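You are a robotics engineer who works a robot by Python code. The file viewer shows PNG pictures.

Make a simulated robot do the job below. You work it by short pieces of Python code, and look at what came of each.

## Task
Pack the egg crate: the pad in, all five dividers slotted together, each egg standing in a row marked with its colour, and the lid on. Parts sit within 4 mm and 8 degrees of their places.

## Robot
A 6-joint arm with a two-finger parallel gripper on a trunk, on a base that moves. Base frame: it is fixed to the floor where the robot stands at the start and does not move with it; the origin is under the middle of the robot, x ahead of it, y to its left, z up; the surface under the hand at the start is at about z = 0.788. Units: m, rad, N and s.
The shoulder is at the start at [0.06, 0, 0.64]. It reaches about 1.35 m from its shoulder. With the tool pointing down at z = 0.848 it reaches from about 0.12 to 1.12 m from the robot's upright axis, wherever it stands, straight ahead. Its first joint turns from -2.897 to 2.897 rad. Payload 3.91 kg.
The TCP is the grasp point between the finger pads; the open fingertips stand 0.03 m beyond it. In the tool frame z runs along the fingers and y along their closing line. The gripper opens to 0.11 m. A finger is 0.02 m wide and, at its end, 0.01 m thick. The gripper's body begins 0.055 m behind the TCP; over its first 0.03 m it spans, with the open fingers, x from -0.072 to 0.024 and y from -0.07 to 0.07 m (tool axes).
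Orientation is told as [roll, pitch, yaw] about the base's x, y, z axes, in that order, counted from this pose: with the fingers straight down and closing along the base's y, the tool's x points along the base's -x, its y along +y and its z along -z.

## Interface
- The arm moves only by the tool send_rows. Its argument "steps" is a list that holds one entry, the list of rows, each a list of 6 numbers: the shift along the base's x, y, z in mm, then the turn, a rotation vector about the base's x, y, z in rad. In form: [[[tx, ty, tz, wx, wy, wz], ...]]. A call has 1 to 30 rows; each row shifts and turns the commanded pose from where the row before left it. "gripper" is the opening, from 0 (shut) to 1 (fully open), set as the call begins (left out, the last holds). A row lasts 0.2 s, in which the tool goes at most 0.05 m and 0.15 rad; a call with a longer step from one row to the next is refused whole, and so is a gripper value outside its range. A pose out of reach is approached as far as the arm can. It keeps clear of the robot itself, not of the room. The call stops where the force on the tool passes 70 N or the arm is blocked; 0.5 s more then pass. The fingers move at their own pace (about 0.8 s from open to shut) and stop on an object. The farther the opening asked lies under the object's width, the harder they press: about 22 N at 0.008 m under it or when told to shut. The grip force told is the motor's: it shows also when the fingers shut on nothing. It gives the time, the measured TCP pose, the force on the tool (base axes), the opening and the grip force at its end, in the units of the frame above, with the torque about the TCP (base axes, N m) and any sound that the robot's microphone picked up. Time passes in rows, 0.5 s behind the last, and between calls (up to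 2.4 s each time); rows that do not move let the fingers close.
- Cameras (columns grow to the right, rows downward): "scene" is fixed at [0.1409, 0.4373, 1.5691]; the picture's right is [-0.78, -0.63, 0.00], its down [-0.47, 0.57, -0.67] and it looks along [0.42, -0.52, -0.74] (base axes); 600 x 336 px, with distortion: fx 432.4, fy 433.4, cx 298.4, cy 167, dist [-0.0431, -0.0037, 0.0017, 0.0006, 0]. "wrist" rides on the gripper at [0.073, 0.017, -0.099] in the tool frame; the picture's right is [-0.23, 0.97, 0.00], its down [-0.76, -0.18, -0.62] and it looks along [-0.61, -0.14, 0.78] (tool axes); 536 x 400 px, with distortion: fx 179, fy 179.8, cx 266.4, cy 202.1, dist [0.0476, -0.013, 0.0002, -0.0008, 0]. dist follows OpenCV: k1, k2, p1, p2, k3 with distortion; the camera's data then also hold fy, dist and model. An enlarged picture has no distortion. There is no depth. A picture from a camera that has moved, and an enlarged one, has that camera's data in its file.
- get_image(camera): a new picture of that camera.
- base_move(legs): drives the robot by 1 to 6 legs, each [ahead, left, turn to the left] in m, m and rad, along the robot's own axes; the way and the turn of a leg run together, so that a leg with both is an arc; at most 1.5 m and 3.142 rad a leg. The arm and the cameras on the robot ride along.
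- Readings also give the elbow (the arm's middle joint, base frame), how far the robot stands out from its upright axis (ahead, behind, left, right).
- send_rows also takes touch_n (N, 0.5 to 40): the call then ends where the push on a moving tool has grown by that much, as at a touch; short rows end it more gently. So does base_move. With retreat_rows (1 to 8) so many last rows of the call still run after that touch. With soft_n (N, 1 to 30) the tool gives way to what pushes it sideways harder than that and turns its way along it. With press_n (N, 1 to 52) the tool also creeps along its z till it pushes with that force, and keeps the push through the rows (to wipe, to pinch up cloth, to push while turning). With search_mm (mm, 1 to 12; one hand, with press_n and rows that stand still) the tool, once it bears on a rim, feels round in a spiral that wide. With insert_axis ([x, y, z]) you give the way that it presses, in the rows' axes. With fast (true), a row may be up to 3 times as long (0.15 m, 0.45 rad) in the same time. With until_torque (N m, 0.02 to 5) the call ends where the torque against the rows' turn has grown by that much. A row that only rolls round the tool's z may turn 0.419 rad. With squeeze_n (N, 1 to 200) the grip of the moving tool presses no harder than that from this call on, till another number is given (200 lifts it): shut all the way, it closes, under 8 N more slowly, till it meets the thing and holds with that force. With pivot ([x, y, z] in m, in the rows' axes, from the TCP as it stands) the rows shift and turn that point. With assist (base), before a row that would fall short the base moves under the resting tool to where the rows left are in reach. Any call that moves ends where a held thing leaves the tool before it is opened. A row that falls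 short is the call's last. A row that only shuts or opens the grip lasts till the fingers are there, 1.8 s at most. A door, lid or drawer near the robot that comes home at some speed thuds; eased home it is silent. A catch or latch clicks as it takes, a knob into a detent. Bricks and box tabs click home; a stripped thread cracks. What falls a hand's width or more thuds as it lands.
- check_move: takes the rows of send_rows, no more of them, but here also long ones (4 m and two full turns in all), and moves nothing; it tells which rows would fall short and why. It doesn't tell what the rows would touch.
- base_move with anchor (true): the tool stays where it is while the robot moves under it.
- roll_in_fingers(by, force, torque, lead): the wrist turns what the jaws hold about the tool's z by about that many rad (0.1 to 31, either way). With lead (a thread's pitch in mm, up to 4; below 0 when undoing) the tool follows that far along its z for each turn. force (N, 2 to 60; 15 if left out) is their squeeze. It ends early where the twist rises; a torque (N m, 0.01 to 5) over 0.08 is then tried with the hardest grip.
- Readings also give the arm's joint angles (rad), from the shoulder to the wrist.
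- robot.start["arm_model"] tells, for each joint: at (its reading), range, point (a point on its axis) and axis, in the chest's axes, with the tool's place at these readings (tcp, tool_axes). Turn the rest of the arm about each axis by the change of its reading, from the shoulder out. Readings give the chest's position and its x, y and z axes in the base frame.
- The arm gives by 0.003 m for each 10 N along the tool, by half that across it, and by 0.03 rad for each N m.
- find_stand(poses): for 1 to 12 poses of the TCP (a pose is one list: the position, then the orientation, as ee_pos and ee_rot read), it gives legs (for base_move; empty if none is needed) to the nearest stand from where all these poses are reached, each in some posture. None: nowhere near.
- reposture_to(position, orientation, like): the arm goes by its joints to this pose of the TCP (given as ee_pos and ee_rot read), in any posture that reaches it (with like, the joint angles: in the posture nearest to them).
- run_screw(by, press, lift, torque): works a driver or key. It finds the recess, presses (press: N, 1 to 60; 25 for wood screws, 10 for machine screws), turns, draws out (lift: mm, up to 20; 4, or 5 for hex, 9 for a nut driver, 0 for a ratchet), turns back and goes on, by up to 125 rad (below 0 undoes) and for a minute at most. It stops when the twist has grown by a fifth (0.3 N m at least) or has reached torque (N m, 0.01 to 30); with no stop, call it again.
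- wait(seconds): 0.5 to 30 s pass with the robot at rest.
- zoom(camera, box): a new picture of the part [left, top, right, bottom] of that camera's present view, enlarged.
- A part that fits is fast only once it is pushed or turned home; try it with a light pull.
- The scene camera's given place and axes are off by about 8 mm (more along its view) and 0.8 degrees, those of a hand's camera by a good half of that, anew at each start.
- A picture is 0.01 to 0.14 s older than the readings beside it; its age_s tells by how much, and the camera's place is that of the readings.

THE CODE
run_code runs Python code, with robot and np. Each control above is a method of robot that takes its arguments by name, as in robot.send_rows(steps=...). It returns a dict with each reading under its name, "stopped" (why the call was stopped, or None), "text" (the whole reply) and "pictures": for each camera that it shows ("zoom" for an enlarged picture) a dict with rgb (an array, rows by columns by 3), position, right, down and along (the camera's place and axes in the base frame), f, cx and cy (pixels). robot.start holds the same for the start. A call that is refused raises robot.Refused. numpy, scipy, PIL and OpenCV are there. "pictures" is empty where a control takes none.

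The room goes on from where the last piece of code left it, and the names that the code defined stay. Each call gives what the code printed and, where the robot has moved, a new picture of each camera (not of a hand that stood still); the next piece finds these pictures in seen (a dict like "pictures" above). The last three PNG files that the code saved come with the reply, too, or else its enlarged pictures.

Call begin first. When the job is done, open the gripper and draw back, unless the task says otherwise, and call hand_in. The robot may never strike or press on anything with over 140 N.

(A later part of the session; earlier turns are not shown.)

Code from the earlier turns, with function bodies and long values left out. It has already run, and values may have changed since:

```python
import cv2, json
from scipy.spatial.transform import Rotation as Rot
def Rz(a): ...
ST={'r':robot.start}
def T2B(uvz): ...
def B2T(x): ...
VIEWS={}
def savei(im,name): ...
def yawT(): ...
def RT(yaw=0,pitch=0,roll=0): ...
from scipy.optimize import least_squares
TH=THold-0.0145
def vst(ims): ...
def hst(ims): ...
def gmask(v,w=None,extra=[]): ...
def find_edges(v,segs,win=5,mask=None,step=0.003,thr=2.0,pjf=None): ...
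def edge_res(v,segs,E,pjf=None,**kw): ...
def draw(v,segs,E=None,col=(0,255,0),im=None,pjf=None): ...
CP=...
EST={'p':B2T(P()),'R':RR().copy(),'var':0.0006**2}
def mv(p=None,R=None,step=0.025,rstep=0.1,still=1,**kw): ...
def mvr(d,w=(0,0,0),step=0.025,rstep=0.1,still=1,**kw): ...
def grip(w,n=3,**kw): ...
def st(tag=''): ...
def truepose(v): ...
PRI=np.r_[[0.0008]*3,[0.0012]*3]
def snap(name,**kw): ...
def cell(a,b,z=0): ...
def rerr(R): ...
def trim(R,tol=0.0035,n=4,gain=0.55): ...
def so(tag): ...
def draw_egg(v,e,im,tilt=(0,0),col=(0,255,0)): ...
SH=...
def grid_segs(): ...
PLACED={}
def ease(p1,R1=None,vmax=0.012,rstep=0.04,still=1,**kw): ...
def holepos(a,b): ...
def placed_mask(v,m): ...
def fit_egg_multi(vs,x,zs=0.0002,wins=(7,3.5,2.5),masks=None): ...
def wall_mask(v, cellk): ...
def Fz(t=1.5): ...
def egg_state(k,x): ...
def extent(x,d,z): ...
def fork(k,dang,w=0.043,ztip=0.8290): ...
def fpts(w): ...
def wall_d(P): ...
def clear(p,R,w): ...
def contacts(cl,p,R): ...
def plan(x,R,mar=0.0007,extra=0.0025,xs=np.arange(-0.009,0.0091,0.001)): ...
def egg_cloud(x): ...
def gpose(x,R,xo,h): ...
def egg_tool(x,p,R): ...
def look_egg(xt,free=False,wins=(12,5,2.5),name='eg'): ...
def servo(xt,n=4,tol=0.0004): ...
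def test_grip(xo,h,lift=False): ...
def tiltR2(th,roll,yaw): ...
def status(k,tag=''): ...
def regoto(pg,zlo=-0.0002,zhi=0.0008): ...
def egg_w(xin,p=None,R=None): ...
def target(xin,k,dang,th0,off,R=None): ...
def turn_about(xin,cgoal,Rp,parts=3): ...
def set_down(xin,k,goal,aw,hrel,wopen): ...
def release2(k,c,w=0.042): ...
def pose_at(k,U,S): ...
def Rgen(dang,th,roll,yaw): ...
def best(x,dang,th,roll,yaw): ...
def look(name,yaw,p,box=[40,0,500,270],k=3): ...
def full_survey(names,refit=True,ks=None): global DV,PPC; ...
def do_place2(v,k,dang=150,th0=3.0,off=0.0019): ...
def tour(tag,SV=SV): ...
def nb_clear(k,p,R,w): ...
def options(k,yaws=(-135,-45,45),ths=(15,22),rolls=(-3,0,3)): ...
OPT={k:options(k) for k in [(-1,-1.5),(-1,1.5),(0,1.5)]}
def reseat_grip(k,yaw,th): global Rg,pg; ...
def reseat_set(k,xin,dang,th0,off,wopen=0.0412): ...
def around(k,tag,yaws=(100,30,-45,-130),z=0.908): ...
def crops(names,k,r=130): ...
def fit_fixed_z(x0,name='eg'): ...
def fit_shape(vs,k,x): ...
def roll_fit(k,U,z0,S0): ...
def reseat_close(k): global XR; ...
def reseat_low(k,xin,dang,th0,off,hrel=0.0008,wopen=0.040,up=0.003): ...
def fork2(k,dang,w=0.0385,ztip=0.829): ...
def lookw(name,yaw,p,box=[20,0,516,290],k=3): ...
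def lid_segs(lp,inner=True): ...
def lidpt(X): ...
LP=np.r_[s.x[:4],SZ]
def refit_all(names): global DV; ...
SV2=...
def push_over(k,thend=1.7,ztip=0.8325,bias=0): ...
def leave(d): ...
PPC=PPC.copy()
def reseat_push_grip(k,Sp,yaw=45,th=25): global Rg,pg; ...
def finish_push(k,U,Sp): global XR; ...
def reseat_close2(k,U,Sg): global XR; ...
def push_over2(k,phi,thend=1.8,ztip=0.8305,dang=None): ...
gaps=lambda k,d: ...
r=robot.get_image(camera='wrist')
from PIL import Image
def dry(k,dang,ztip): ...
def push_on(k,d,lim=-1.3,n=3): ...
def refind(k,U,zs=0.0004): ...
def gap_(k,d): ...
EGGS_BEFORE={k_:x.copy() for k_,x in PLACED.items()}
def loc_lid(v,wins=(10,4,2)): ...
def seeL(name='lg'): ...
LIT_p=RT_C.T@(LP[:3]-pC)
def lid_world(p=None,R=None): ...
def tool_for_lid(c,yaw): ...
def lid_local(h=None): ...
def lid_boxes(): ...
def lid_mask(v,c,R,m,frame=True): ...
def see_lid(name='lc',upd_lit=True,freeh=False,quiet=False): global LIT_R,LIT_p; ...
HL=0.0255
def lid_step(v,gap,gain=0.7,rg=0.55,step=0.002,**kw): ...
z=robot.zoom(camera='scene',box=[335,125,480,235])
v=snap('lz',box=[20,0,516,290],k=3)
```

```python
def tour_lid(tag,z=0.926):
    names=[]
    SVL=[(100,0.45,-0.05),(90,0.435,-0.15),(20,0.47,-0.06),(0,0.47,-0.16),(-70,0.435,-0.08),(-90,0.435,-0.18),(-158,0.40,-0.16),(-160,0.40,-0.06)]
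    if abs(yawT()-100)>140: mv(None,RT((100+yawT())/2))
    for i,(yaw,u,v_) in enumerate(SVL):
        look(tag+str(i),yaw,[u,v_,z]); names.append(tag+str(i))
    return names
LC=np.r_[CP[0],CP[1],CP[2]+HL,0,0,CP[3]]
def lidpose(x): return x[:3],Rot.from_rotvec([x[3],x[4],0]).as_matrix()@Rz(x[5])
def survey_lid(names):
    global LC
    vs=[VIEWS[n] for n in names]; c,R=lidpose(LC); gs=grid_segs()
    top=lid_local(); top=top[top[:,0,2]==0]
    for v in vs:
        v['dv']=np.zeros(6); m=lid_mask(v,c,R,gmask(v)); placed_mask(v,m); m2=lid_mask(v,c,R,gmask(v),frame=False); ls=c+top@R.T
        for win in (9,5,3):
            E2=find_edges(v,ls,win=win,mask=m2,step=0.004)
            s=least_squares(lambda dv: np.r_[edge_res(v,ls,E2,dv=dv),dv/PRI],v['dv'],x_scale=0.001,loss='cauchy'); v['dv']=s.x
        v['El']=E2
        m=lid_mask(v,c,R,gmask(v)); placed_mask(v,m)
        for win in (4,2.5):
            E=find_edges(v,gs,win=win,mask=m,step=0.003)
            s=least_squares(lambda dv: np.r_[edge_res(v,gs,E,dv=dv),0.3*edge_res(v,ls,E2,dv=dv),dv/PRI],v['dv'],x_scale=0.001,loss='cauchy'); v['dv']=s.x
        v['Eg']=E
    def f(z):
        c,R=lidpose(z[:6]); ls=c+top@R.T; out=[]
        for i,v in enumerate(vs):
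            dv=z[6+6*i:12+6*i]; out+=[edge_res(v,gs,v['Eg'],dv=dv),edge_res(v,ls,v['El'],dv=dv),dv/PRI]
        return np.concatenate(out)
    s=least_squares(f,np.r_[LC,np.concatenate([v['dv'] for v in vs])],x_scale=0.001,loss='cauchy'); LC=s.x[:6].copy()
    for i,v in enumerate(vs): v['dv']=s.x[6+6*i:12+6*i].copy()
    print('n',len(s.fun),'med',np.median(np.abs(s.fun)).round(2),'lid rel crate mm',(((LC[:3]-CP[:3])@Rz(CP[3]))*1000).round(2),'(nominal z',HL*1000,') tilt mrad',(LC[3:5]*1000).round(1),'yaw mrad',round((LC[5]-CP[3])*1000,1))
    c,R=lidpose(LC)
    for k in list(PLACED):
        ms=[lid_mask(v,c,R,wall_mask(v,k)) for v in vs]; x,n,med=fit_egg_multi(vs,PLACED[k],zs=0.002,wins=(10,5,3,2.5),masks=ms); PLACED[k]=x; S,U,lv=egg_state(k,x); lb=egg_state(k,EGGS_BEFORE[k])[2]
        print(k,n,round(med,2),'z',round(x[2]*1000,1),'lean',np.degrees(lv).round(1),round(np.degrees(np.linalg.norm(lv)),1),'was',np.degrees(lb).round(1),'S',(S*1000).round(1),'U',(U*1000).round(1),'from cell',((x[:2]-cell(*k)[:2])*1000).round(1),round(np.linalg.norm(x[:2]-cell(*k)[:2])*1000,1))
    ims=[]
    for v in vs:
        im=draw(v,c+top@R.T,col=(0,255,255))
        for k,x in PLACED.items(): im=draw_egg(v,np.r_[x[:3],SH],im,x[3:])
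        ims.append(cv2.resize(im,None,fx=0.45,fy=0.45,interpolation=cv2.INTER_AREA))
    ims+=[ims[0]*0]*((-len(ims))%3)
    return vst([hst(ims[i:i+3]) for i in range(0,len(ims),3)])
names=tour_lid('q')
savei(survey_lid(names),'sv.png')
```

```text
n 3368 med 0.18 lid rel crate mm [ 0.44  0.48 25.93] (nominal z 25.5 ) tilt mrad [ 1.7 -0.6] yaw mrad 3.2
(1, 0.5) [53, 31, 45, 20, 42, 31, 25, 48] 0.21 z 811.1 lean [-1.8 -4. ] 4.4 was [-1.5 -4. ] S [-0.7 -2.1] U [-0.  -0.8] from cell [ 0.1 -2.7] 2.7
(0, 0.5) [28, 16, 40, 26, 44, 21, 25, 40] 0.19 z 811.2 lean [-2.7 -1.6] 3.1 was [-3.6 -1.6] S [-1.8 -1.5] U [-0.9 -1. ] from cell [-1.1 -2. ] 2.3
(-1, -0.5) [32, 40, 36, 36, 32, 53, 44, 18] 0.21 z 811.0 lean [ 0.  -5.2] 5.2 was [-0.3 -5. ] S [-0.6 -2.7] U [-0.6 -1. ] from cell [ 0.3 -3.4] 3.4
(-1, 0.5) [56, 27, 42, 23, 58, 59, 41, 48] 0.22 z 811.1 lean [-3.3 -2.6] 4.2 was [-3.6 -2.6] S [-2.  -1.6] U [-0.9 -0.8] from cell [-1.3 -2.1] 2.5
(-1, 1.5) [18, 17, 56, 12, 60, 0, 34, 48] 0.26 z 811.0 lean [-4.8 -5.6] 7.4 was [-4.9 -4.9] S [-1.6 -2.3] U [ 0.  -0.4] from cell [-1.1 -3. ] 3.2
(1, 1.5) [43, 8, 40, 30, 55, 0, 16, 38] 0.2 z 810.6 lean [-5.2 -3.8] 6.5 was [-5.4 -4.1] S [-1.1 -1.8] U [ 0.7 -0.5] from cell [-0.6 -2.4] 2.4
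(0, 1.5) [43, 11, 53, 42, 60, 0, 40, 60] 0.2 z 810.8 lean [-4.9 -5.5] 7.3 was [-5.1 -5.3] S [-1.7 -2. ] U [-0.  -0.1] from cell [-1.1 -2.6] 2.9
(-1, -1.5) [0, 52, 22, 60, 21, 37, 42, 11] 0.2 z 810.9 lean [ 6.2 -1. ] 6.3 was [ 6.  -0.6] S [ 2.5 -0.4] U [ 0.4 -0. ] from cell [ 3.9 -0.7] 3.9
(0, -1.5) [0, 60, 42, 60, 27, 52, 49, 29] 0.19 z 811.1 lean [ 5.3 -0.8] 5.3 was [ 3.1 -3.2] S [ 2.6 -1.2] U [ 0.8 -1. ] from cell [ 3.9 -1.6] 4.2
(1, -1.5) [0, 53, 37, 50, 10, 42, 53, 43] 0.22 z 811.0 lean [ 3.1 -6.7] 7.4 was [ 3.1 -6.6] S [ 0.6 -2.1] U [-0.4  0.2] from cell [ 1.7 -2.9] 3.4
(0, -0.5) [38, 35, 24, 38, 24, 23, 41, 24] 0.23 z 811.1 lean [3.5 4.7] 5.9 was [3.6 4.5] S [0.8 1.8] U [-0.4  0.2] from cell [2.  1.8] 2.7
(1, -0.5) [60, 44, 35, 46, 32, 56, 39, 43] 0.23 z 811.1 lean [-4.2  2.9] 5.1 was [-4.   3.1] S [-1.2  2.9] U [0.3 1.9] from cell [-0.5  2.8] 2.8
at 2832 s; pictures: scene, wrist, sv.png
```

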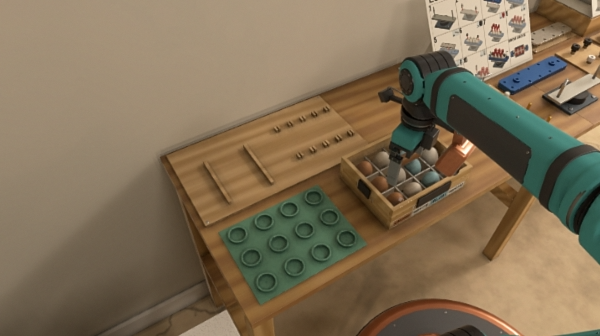

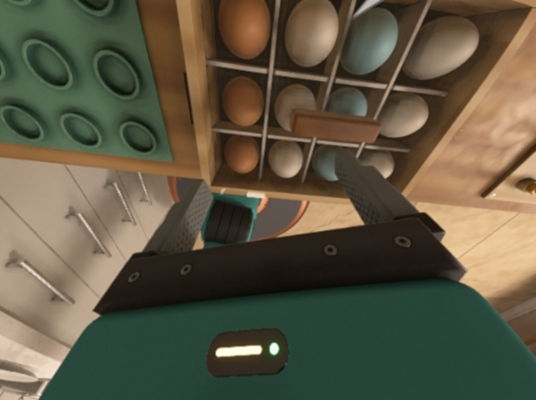

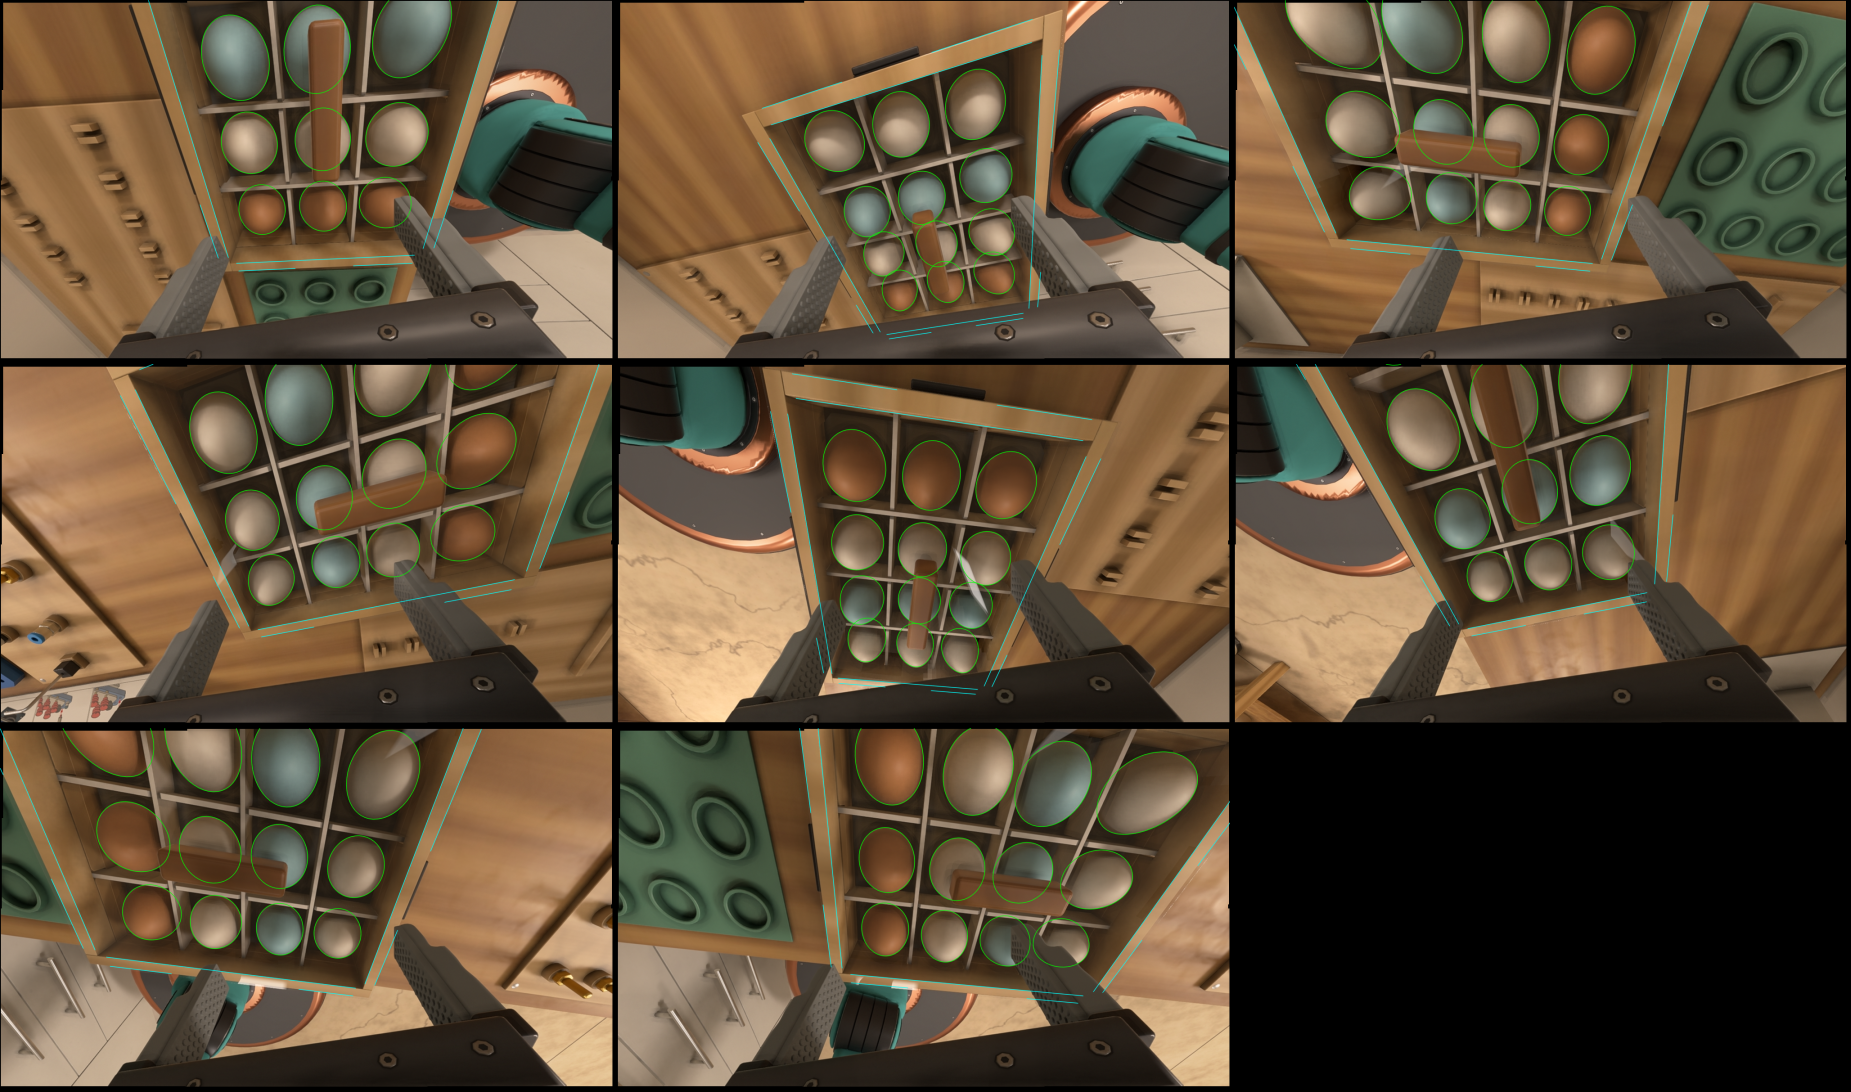

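```python
def seeC(name='lq'):
    v=snap(name,box=[20,0,516,290],k=3); c,R=lidpose(LC); gs=grid_segs(); top=lid_local(); top=top[top[:,0,2]==0]; ls=c+top@R.T
    v['dv']=np.r_[T2B(EST['p']-truepose(dict(v,dv=np.zeros(6)))[0])*0.5,0,0,0]; m2=lid_mask(v,c,R,gmask(v),frame=False)
    for win in (10,5,3):
        E2=find_edges(v,ls,win=win,mask=m2,step=0.004)
        s=least_squares(lambda dv: np.r_[edge_res(v,ls,E2,dv=dv),dv/PRI],v['dv'],x_scale=0.001,loss='cauchy'); v['dv']=s.x
    m=lid_mask(v,c,R,gmask(v)); placed_mask(v,m)
    for win in (4,2.5):
        E=find_edges(v,gs,win=win,mask=m,step=0.003)
        s=least_squares(lambda dv: np.r_[edge_res(v,gs,E,dv=dv),edge_res(v,ls,E2,dv=dv),dv/PRI],v['dv'],x_scale=0.001,loss='cauchy'); v['dv']=s.x
    p,Rt=truepose(v); EST['p']=p.copy(); EST['R']=Rt.copy(); EST['var']=0.0002**2
    print(' n',len(E),len(E2),np.median(np.abs(s.fun[:-6])).round(2),'p',(p*1000).round(1),'dv',(s.x*1000).round(1))
    v['im']=draw(v,ls,E2,col=(0,255,255),im=draw(v,gs,E)); return v
pG,RG=tool_for_lid([(LC[0]+CP[0])/2,(LC[1]+CP[1])/2,LC[2]],LC[5]); print(pG*1000)
mvr([0,0,0.94-EST['p'][2]],step=0.01); mv([pG[0],pG[1],0.94],RT(-35),gripper=0.04/0.11); mv(None,RG,still=2); trim(RG,tol=0.004,n=3); v=seeC()
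ease([pG[0],pG[1],0.912],vmax=0.008,still=2,gripper=0.034/0.11); v=seeC()
r_=ease(pG+[0,0,0.0003],vmax=0.004,still=2,touch_n=2); v=seeC()
for i in range(4):
    e=pG-EST['p']
    if np.abs(e[:2]).max()<0.00035 and abs(e[2])<0.001: break
    mvr(e*0.6,step=0.001,still=2); v=seeC()
print('rerr',rerr(RG)*1000); savei(cv2.resize(v['im'],None,fx=0.7,fy=0.7),'a.png')
```

```text
[ 436.6066 -108.5727  890.8157]
trim [-0.   0.7  4.9]
 n 277 148 0.2 p [ 437.7 -109.1  941.3] dv [-1.7 -0.3 -0.9  0.9 -0.3  0.4]
 n 238 116 0.17 p [ 436.6 -108.1  912.4] dv [-0.7 -1.5 -0.1  1.5 -0.  -1.3]
 n 210 102 0.16 p [ 436.3 -109.8  891.6] dv [-0.   0.5  0.4  1.5  0.1 -0.1]
 n 208 100 0.17 p [ 436.5 -108.9  890. ] dv [-0.5  1.6  0.4  1.6 -0.1 -0.7]
rerr [-2.6944  0.451   4.5195]
at 2850 s; pictures: scene, wrist, a.png
```

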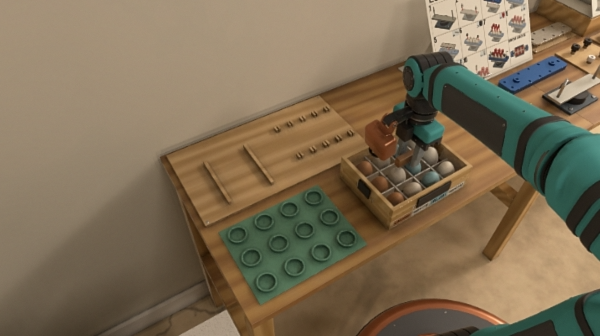

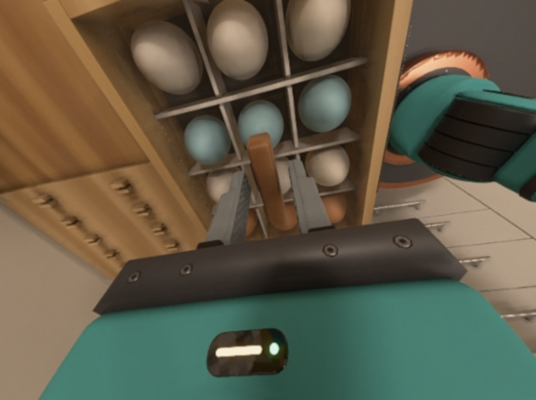

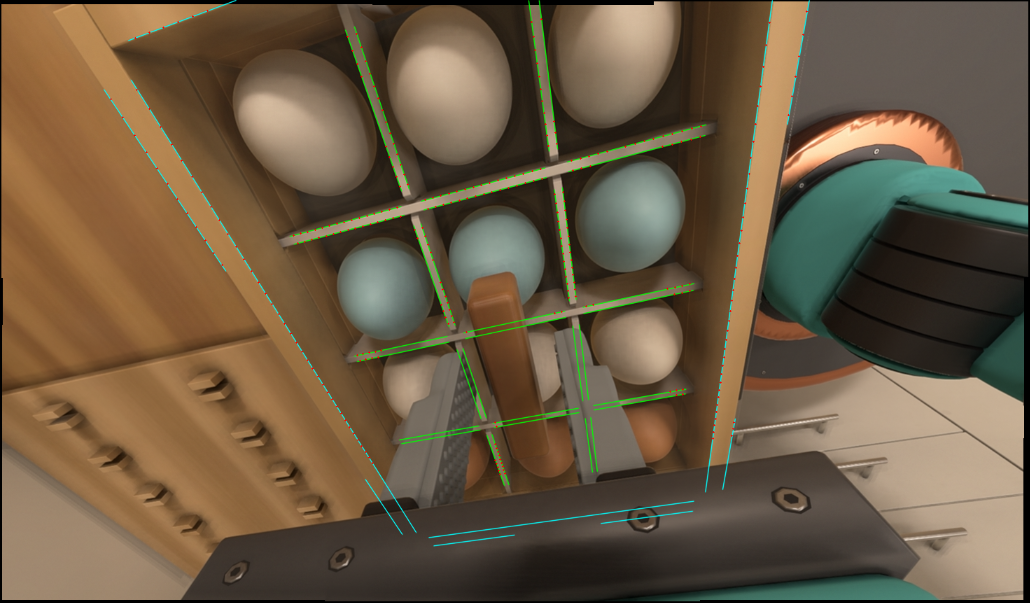

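```python
grip(0.020,n=4,squeeze_n=30); grip(0.0,n=6); st('closed'); print(Fz(1))
for dz in (0.002,0.003,0.006):
    r_=mvr([0,0,dz],step=0.0006,still=2); f=Fz(1); v=see_lid(quiet=True); print('   F',f)
    assert f[2]>-5 and np.abs(f[:2]).max()<2.5
mvr([0,0,0.02],step=0.003,still=0); ease([EST['p'][0],EST['p'][1],0.955],vmax=0.01,still=2); v=see_lid()
RT_=Rz(-TH)@EST['R']; LIT_p=RT_.T@(v['c']-EST['p']); LIT_R=RT_.T@v['R']; print('lid in tool',LIT_p*1000)
pB,RB=tool_for_lid(LP[:3],LP[3]); print(pB*1000)
ease([pB[0],pB[1],0.955],RB,vmax=0.018,still=2); ease([pB[0],pB[1],pB[2]+0.012],vmax=0.012,still=3); trim(RB,tol=0.005,n=2); st()
z=robot.zoom(camera='scene',box=[300,50,480,170]); savei(z['pictures']['zoom']['rgb'],'b.png')
```

```text
closed est [ 436.5 -108.9  890. ] meas [ 436.  -109.9  889.6] rpyT [   5.    7. 1585.] F [-0.8 -1.2  0.1] Tq [-0.09 -0.07 -0.06] w 0.0154 ff 22.3
[-0.99 -1.11  0.12]
  tab-level offset [0.17 0.95] frame gap 1.5 rot mrad [ 5.9 -3.5  3.7]
   F [-0.13 -2.06 -2.35]
  tab-level offset [0.11 0.91] frame gap 4.5 rot mrad [ 1.4 -4.7  3.4]
   F [ 0.11 -2.43 -3.96]
  tab-level offset [-0.21  0.95] frame gap 9.4 rot mrad [-0.5 -5.7  4.4]
   F [ 0.45 -3.6  -4.45]
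Traceback (most recent call last):
  File "code228", line 5, in <module>
    assert f[2]>-5 and np.abs(f[:2]).max()<2.5
           ^^^^^^^^^^^^^^^^^^^^^^^^^^^^^^^^^^^
AssertionError
at 2863 s; pictures: scene, wrist, 10213_zoom.png, 10214_zoom.png, 10215_zoom.png
```

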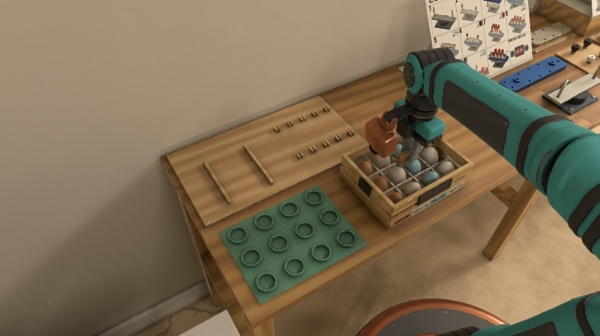

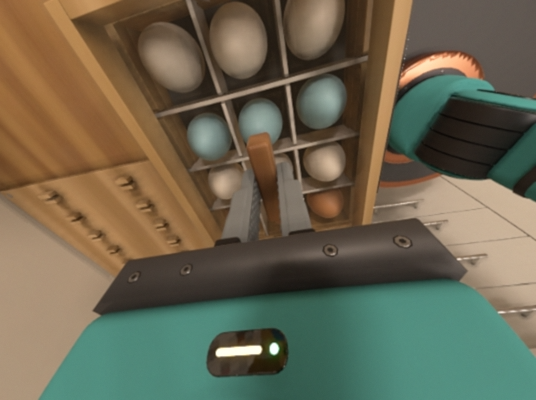

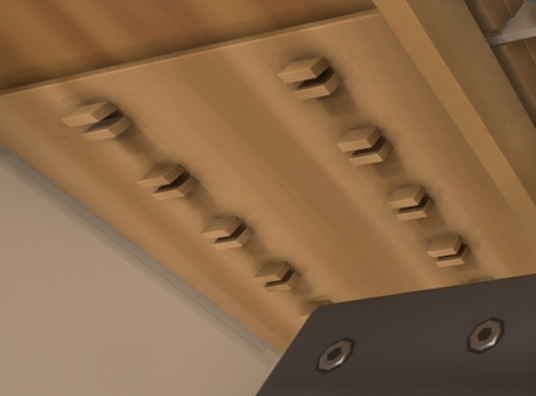

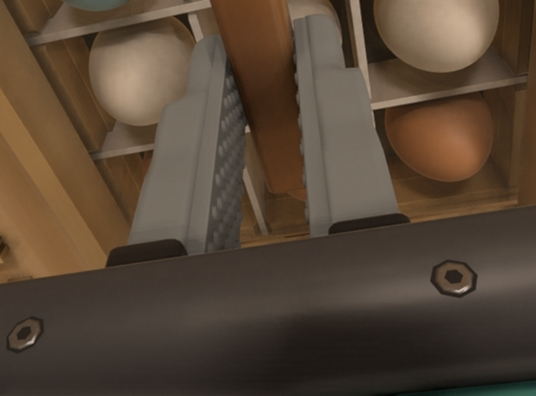

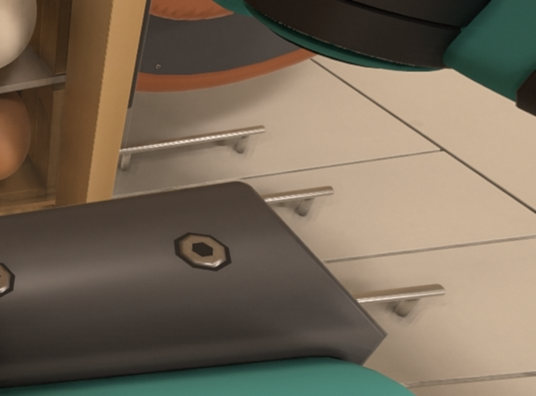

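```python
for i in range(4):
    mvr([0,-0.0006,0],step=0.0003,still=2); f=Fz(1); v=see_lid(quiet=True); print('   F',f)
    if abs(f[1])<0.6: break
mvr([0,0,0.005],step=0.0008,still=2); f=Fz(1); v=see_lid(quiet=True); print('   F',f); assert np.abs(f[:2]).max()<1
mvr([0,0,0.02],step=0.003,still=0); ease([EST['p'][0],EST['p'][1],0.955],vmax=0.01,still=2); v=see_lid()
RT_=Rz(-TH)@EST['R']; LIT_p=RT_.T@(v['c']-EST['p']); LIT_R=RT_.T@v['R']; print('lid in tool',LIT_p*1000)
pB,RB=tool_for_lid(LP[:3],LP[3]); print(pB*1000)
ease([pB[0],pB[1],0.955],RB,vmax=0.018,still=2); ease([pB[0],pB[1],pB[2]+0.012],vmax=0.012,still=3); trim(RB,tol=0.005,n=2); st()
z=robot.zoom(camera='scene',box=[300,50,480,170]); savei(z['pictures']['zoom']['rgb'],'b.png')
```

```text
tab-level offset [-0.57  0.68] frame gap 9.9 rot mrad [ 2.5 -4.3  4.4]
   F [-0.11 -0.06 -3.32]
  tab-level offset [0.22 0.44] frame gap 14.3 rot mrad [ 3.7 -2.9  4.7]
   F [-0.14 -0.25 -3.13]
crate n 353 0.17 dv [-0.3 -0.4 -0.1 -0.3 -0.  -0.4] | lid n 261 0.18 dx [-0.2  0.8  0.7  5.6 -7.1 -2.1 -0. ]
  tab-level offset [0.49 0.33] frame gap 67.2 rot mrad [ 3.9 -4.7  5.2]
lid in tool [-0.6685  0.953  38.1368]
[ 689.1936 -262.6605  853.9712]
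trim [-3.4 -1.6 -1.2]
 est [ 689.9 -261.8  867.5] meas [ 689.1 -259.8  867.8] rpyT [  10.   14. 1605.] F [-0.2  0.4 -3.2] Tq [-0.03 -0.   -0.03] w 0.0154 ff 22.4
at 2881 s; pictures: scene, wrist, b.png
```

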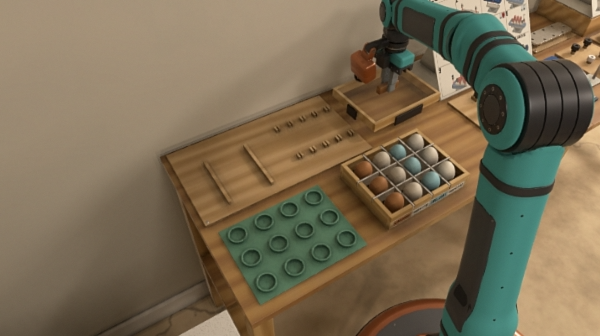

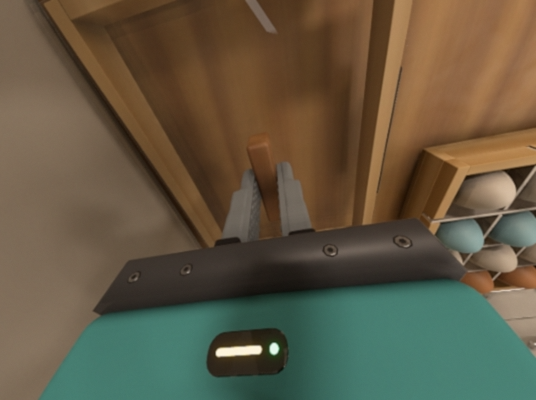

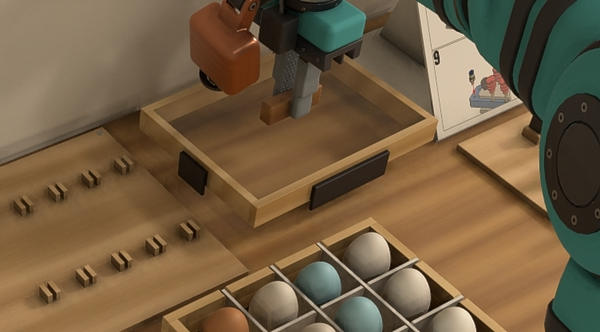

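```python
mvr([0,0,-0.008],[-0.004,-0.006,0],step=0.002,still=2); st()
r_=mvr([0,0,-0.009],step=0.0006,still=2,touch_n=2.5); print(Fz(1))
for i in range(3):
    if Fz(0.8)[2]>-0.7: break
    mvr([0,0,-0.0006],step=0.0003,still=2)
st(); grip(0.036,n=5); mvr([0,0,0.015],step=0.004,still=0); mvr([0,0,0.07],step=0.015,still=1)
mv([0.45,-0.05,0.94],RT(100),gripper=0.95)
names=tour('p',SV2)
refit_all(names)
savei(full_survey(names,refit=False),'sv.png')
```

```text
est [ 689.5 -261.8  859.3] meas [ 689.  -261.8  859.1] rpyT [   5.   13. 1603.] F [-0.3 -0.2 -3.7] Tq [-0.01 -0.    0.  ] w 0.0154 ff 21.8
   >> stopped in row 13 the force on the tool changed by as much as was asked; the commanded pose now lies on the row's line, as far along as the tool got
STOP stopped in row 13: the force on the tool changed by as much as was asked; the commanded pose now lies on the row's line, as far along as the tool got
[-0.34  0.02 -3.09]
 est [ 689.7 -261.4  853.4] meas [ 689.3 -260.2  854.5] rpyT [   4.   12. 1605.] F [-1.  -0.8  0.3] Tq [ 0.18 -0.13  0.03] w 0.0154 ff 22.3
  rim p0 205 0.06 [ 0.6 -0.1  0.7 -1.1  0.3  0.5]
  rim p1 201 0.16 [-0.4  0.5 -0.1 -0.6  0.2 -0.2]
  rim p2 232 0.17 [ 0.4 -0.1 -0.2  0.1  1.4  0.4]
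  rim p3 241 0.11 [0.2 0.3 0.5 0.4 1.  0.8]
  rim p4 217 0.12 [ 0.4  0.4 -0.  -0.1 -0.1 -0.3]
  rim p5 190 0.06 [ 0.2  0.9 -0.  -0.1 -0.7  1.1]
  rim p6 239 0.19 [ 0.6 -0.3 -0.4  0.1 -2.8 -2.1]
  rim p7 249 0.1 [-0.4 -0.1  0.5 -2.2 -0.7 -1.3]
  L 734 0.25 shift -0.0 in crate [-27.9   0.   -0.5] yaw 5.2
  L 706 0.23 shift 0.0 in crate [28.   0.  -0.5] yaw 3.5
  S 511 0.26 shift -0.01 in crate [  0.  -55.6  -0.5] yaw 3.1
  S 583 0.38 shift 0.01 in crate [ 0.  -0.2 -0.5] yaw 3.7
  S 444 0.26 shift -0.03 in crate [ 0.  55.6 -0.5] yaw 3.8
crate moved [-0.2 -0.2  0. ] 0.2
grid n 262 med 0.16 dv [ 0.3 -0.5  0.7 -0.2 -0.   0.7]
grid n 256 med 0.23 dv [-0.7  0.3 -0.1 -0.  -0.3  0.1]
grid n 317 med 0.2 dv [-0.  -0.3 -0.2  0.6  0.8  0.7]
grid n 319 med 0.2 dv [0.1 0.3 0.6 0.2 1.6 0.4]
grid n 295 med 0.2 dv [ 0.2  0.2 -0.1 -0.1  0.1 -0.2]
grid n 265 med 0.19 dv [ 0.   0.9  0.  -0.4 -0.5  0.8]
grid n 304 med 0.19 dv [ 0.4 -0.2 -0.3 -1.  -3.  -1.2]
grid n 307 med 0.23 dv [-0.7 -0.7  0.6 -0.4 -0.9 -1.3]
(1, 0.5) [53, 32, 43, 10, 45, 30, 31, 60] 0.2 z 811.1 lean [-1.9 -4.3] 4.7 S [-0.8 -2.1] U [-0.1 -0.6] from cell [-0.  -2.7]
(0, 0.5) [58, 39, 60, 53, 60, 39, 52, 59] 0.22 z 811.1 lean [-3.6 -1.9] 4.1 S [-1.8 -1.6] U [-0.5 -0.9] from cell [-1.1 -2. ]
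(-1, -0.5) [32, 39, 42, 54, 24, 55, 45, 23] 0.2 z 811.0 lean [-0.9 -5.4] 5.4 S [-0.5 -2.7] U [-0.2 -0.9] from cell [ 0.3 -3.4]
(-1, 0.5) [57, 28, 51, 27, 60, 60, 27, 44] 0.22 z 811.1 lean [-3.6 -2.9] 4.6 S [-1.9 -1.7] U [-0.7 -0.7] from cell [-1.3 -2.2]
(-1, 1.5) [19, 12, 55, 14, 60, 0, 33, 47] 0.27 z 811.1 lean [-5.2 -5.5] 7.5 S [-1.6 -2.5] U [ 0.2 -0.6] from cell [-1.  -3.2]
(1, 1.5) [44, 3, 41, 30, 55, 0, 18, 60] 0.24 z 810.8 lean [-5.5 -4.6] 7.2 S [-1.2 -1.8] U [ 0.7 -0.3] from cell [-0.7 -2.5]
(0, 1.5) [43, 10, 55, 43, 60, 0, 43, 60] 0.2 z 810.8 lean [-5.3 -5.9] 8.0 S [-1.7 -2. ] U [ 0.1 -0. ] from cell [-1.1 -2.7]
(-1, -1.5) [0, 54, 27, 60, 23, 41, 42, 4] 0.21 z 811.0 lean [ 7.  -3.1] 7.6 S [ 2.5 -0.9] U [0.2 0.1] from cell [ 3.9 -1.4]
(0, -1.5) [0, 60, 46, 60, 17, 53, 49, 35] 0.18 z 811.1 lean [ 5.9 -0.9] 6.0 S [ 2.6 -1.1] U [ 0.6 -0.8] from cell [ 3.9 -1.5]
(1, -1.5) [0, 57, 38, 48, 10, 42, 60, 46] 0.24 z 811.0 lean [ 3.4 -6.9] 7.7 S [ 0.5 -2.1] U [-0.6  0.3] from cell [ 1.7 -2.9]
(0, -0.5) [57, 50, 52, 57, 40, 60, 56, 29] 0.23 z 811.0 lean [3.6 5.2] 6.3 S [0.8 1.8] U [-0.4 -0. ] from cell [1.9 1.8]
(1, -0.5) [58, 44, 22, 46, 34, 60, 51, 49] 0.23 z 811.0 lean [-3.9  3.5] 5.2 S [-1.2  2.9] U [0.1 1.7] from cell [-0.6  2.8]
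at 2920 s; pictures: scene, wrist, sv.png
```

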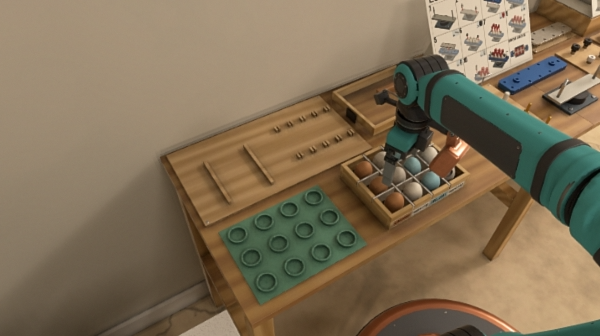

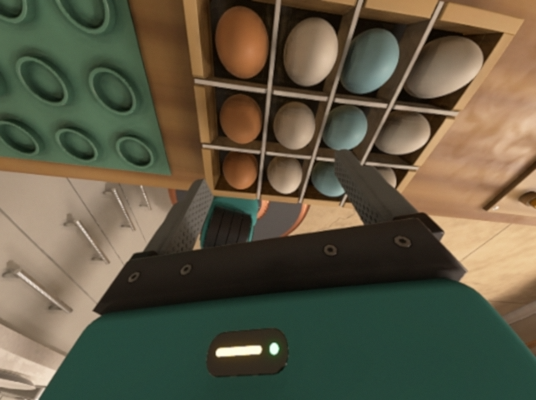

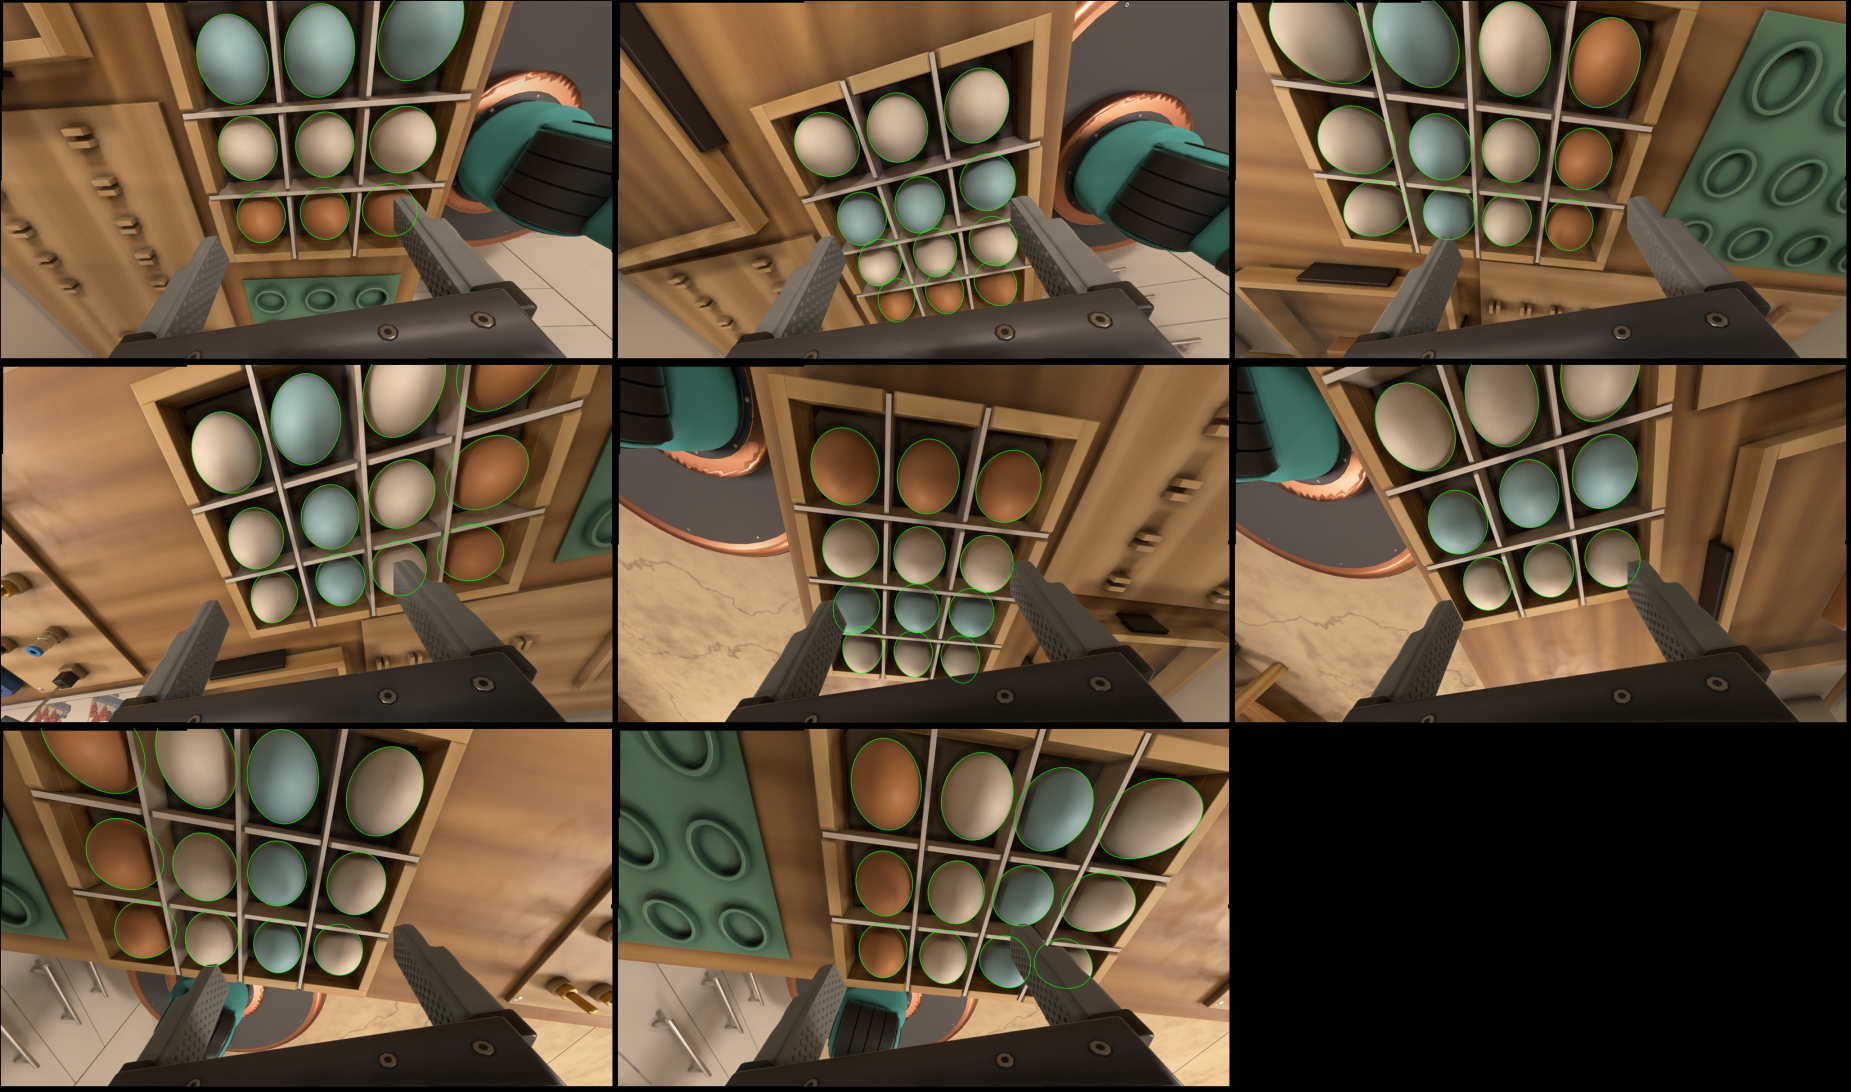

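```python
PPC=PPC.copy(); PPC[0]+=0.00015; PPC[1]-=0.00029; PPC[3]+=0.0027
def table():
    for k in sorted(PLACED,key=lambda k:(-k[1],k[0])):
        x=PLACED[k]; S,U,lv=egg_state(k,x); o=x[:2]-cell(*k)[:2]; om=o+0.00525*lv
        print(k,'lean',round(np.degrees(np.linalg.norm(lv)),1),'dir',round(np.degrees(np.arctan2(lv[1],lv[0]))%360),'S',(S*1000).round(1),round(np.linalg.norm(S)*1000,1),round(np.degrees(np.arctan2(S[1],S[0]))%360),'U',(U*1000).round(1),'hole',((holepos(*k)[:2]-cell(*k)[:2])*1000).round(1),'off',round(np.linalg.norm(o)*1000,1),'mid',round(np.linalg.norm(om)*1000,1))
table()
for k in [(0,-1.5),(-1,-1.5),(1,-1.5)]: OPT[k]=options(k,yaws=(-45,),ths=(19,25),rolls=(-4,-2,0,2,4))
for k in [(-1,1.5),(0,1.5),(1,1.5)]: OPT[k]=options(k,yaws=(-135,),ths=(19,25),rolls=(-2,0,2))
Image.fromarray(r['pictures']['wrist']['rgb'][:8,:8]).save('cur.png')
```

```text
(-1, 1.5) lean 7.5 dir 227 S [-1.5 -2. ] 2.5 234 U [ 0.3 -0.2] hole [ 0.8 -0.7] off 3.3 mid 4.0
(0, 1.5) lean 8.0 dir 228 S [-1.6 -1.7] 2.4 227 U [0.2 0.3] hole [ 0.8 -0.6] off 3.0 mid 3.7
(1, 1.5) lean 7.2 dir 220 S [-1.1 -1.7] 2.0 236 U [ 0.8 -0.1] hole [ 0.8 -0.4] off 2.5 mid 3.1
(-1, 0.5) lean 4.6 dir 219 S [-2.  -1.3] 2.4 212 U [-0.8 -0.3] hole [ 1.  -0.7] off 2.5 mid 2.9
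(0, 0.5) lean 4.1 dir 208 S [-1.8 -1.3] 2.2 215 U [-0.6 -0.6] hole [ 1.  -0.6] off 2.3 mid 2.6
(1, 0.5) lean 4.7 dir 246 S [-0.9 -2. ] 2.1 246 U [-0.2 -0.5] hole [ 1.  -0.4] off 2.7 mid 3.1
(-1, -0.5) lean 5.4 dir 261 S [-0.8 -2.3] 2.4 252 U [-0.5 -0.5] hole [ 1.1 -0.7] off 3.4 mid 3.9
(0, -0.5) lean 6.3 dir 56 S [0.6 2. ] 2.1 75 U [-0.7  0.3] hole [ 1.1 -0.6] off 2.7 mid 3.2
(1, -0.5) lean 5.2 dir 139 S [-1.4  3. ] 3.3 115 U [-0.1  1.8] hole [ 1.1 -0.4] off 2.8 mid 3.2
(-1, -1.5) lean 7.6 dir 336 S [ 2.2 -0.5] 2.2 347 U [-0.2  0.6] hole [ 1.3 -0.7] off 4.2 mid 4.9
(0, -1.5) lean 6.0 dir 351 S [ 2.2 -0.8] 2.4 339 U [ 0.2 -0.5] hole [ 1.3 -0.6] off 4.2 mid 4.7
(1, -1.5) lean 7.7 dir 296 S [ 0.2 -1.9] 1.9 275 U [-1.   0.4] hole [ 1.3 -0.4] off 3.3 mid 4.0
(0, -1.5) yaw -45 th 19 roll 2 [18.4 20.2] xo 11 h 13.4 w 38.0 nb 5.1
(0, -1.5) yaw -45 th 25 roll 2 [18.  19.6] xo 12 h 11.8 w 38.5 nb 5.2
(-1, -1.5) yaw -45 th 19 roll 0 [17.5 20.2] xo 12 h 12.2 w 38.5 nb 4.8
(-1, -1.5) yaw -45 th 25 roll 2 [19.5 20. ] xo 12 h 12.6 w 38.0 nb 5.4
(1, -1.5) yaw -45 th 19 roll 0 [17.5 15.1] xo 9 h 12.2 w 39.3 nb 4.9
(1, -1.5) yaw -45 th 25 roll -2 [17.  16.4] xo 10 h 12.2 w 39.1 nb 4.6
(-1, 1.5) yaw -135 th 19 roll 0 [17.5 17.5] xo 11 h 12.2 w 38.9 nb 4.9
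(-1, 1.5) yaw -135 th 25 roll 0 [17.7 17.7] xo 12 h 11.4 w 39.0 nb 5.3
(0, 1.5) yaw -135 th 19 roll 0 [17.5 18.1] xo 11 h 12.2 w 38.8 nb 5.5
(0, 1.5) yaw -135 th 25 roll 0 [17.2 17.2] xo 12 h 11.0 w 39.2 nb 5.6
(1, 1.5) yaw -135 th 19 roll 0 [17.6 17. ] xo 10 h 12.6 w 38.8 nb 17.8
(1, 1.5) yaw -135 th 25 roll 0 [17.1 16.5] xo 11 h 11.4 w 39.2 nb 17.2
at 2920 s; pictures: cur.png
```

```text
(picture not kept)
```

```python
k=(0,-1.5)
v,im=reseat_grip(k,-45,19); savei(im,'a.png')
```

```text
trim [-4.6  0.9  4.4]
egg n 44 med 0.1 c [ 23.2   1.7 -68.4] tilt [ -1.3 -14. ]
 p-pg [-0.9 -0.2 25.8] clear 23.9 pred [ 22.9   1.8 -68.1] w 0.0391 sc 251 rerr [-6.  1.  3.]
egg n 42 med 0.13 c [ 16.8  -0.5 -52.2] tilt [ -1.3 -14. ]
 p-pg [0.7 0.3 8.4] clear 6.5 pred [ 16.6  -0.4 -51.9] w 0.0391 sc 213 rerr [-5.  1.  3.]
egg n 39 med 0.12 c [ 14.4   0.2 -44. ] tilt [ -1.3 -14. ]
 p-pg [-0.2 -0.2 -0.1] clear 1.2 pred [ 14.1   0.2 -43.7] w 0.0391 sc 205 rerr [-5.  2.  3.]
free [-0.08  0.04  0.02]
egg n 40 med 0.07 c [ 14.6  -0.1 -44.7] tilt [ -1.5 -12.5]
  model [ 14.1   0.2 -43.7] [ -1.3 -14. ]
 rollfit n 38 med 0.3 S [ 2.3 -0.9] in tool [ 14.    0.1 -43.6] [ -1.4 -13.8]
closed 0.0351 [-0.24  0.24  0.4 ] 5.7
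 rollfit n 34 med 0.25 S [ 2.3 -0.9] in tool [ 13.9  -0.1 -43.4] [ -1.4 -14. ]
egg n 32 med 0.03 c [ 14.5  -0.4 -44.6] tilt [ -1.5 -12.2]
egg n 32 med 0.08 c [ 14.   -0.2 -43.6] tilt [ -1.4 -14. ]
0.0351 [ 0.11  0.08 -0.1 ]
0.0351 [-0.2  -0.08 -0.62]
egg n 32 med 0.07 c [ 14.   -0.2 -43.6] tilt [ -1.4 -14. ]
egg n 32 med 0.02 c [ 14.4  -0.4 -44.4] tilt [ -1.8 -12.4]
egg [ 438.6 -194.1  813.4] [ 7.5 -1.7]
at 2945 s; pictures: scene, wrist, a.png
```

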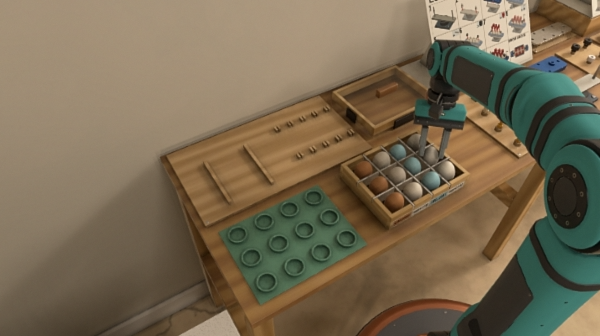

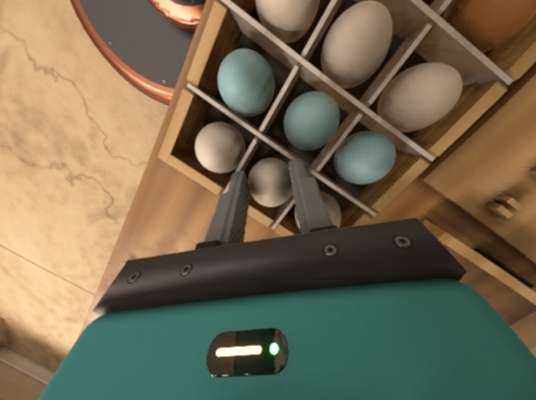

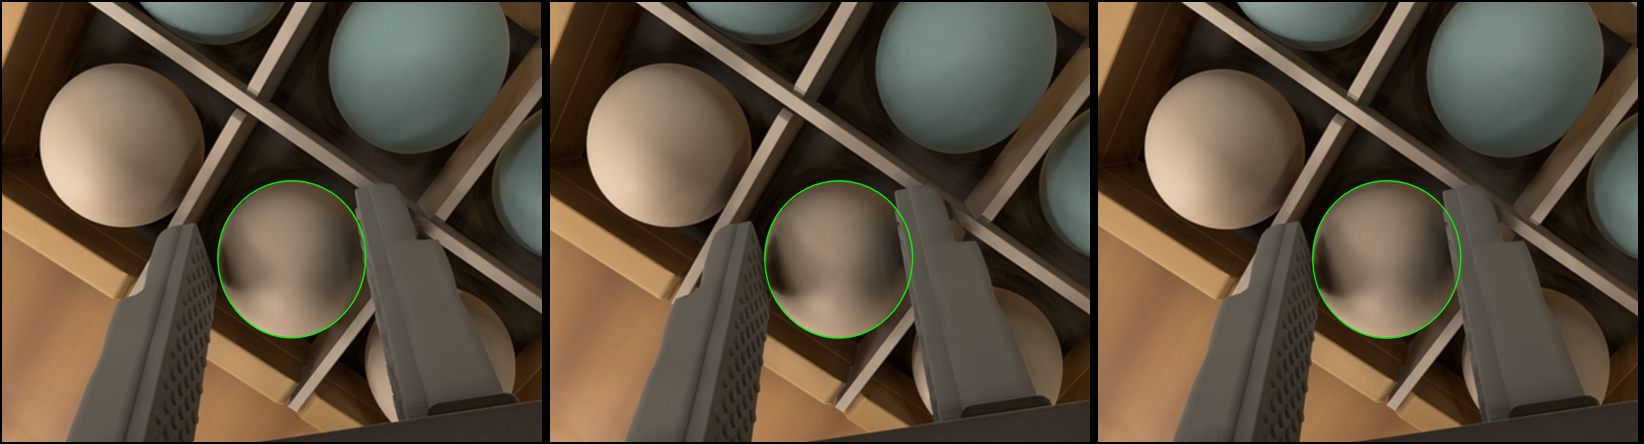

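```python
xin=XR*0.6+v['x']*0.4
def hrel_for(k,xin,dang,th0,off,wopen=0.0402):
    goal,Rp,tcp=target(xin,k,dang,th0,off); dzs=np.arange(0.0005,0.008,0.0001); cl=np.array([clear(tcp+[0,0,dz],Rp,wopen) for dz in dzs]); h=dzs[np.argmax(cl>0.0006)]
    print('dang',dang,'hrel',round(h*1000,1),'nb',round(nb_clear(k,tcp+[0,0,h],Rp,wopen)*1000,1)); return h
for da in (112,125,135,145,157): hrel_for(k,xin,da,3.0,0.0017)
Image.fromarray(r['pictures']['wrist']['rgb'][:8,:8]).save('cur.png')
```

```text
dang 112 hrel 1.0 nb 1.2
dang 125 hrel 1.5 nb 1.6
dang 135 hrel 1.8 nb 1.4
dang 145 hrel 2.2 nb 1.0
dang 157 hrel 2.6 nb 0.4
at 2945 s; pictures: cur.png
```

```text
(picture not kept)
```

```python
savei(reseat_low(k,xin,118,3.0,0.0017,hrel=0.0008,wopen=0.0400),'a.png')
```

```text
now [ 438.6 -193.9  814.1] [ 6.7 -1.2]
hrel 0.0012000000000000001 nb 0.0012672382769241283
  turn 1 [ 0.5 -0.6  0.6] [2.7 0.7] 0.0351
  turn 2 [ 0.9  0.3 -1.2] [-1.8  2.8] 0.0351
egg n 31 med 0.02 c [ 14.3  -0.3 -44.2] tilt [ -1.4 -12.8]
  err [-0.3  0.1  2.7] lean [-1.9  2.8] clear 1.9
  err [-0.2  0.3  1.4] lean [-1.9  2.8] clear 0.7
[ 0.18 -0.03 -0.42] 0.0351
grid n 234 med 0.21 dv [ 0.1  1.4  0.4  0.8 -0.3  1.4]
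(0, -1.5) n [42] med 0.08 off [-1.4  2.1] lean(u,v) [-3.   3.9] |lean| 4.9 z 811.3
S [-1.2  1.8] U [-0.2  0.5]
at 2956 s; pictures: scene, wrist, a.png
```

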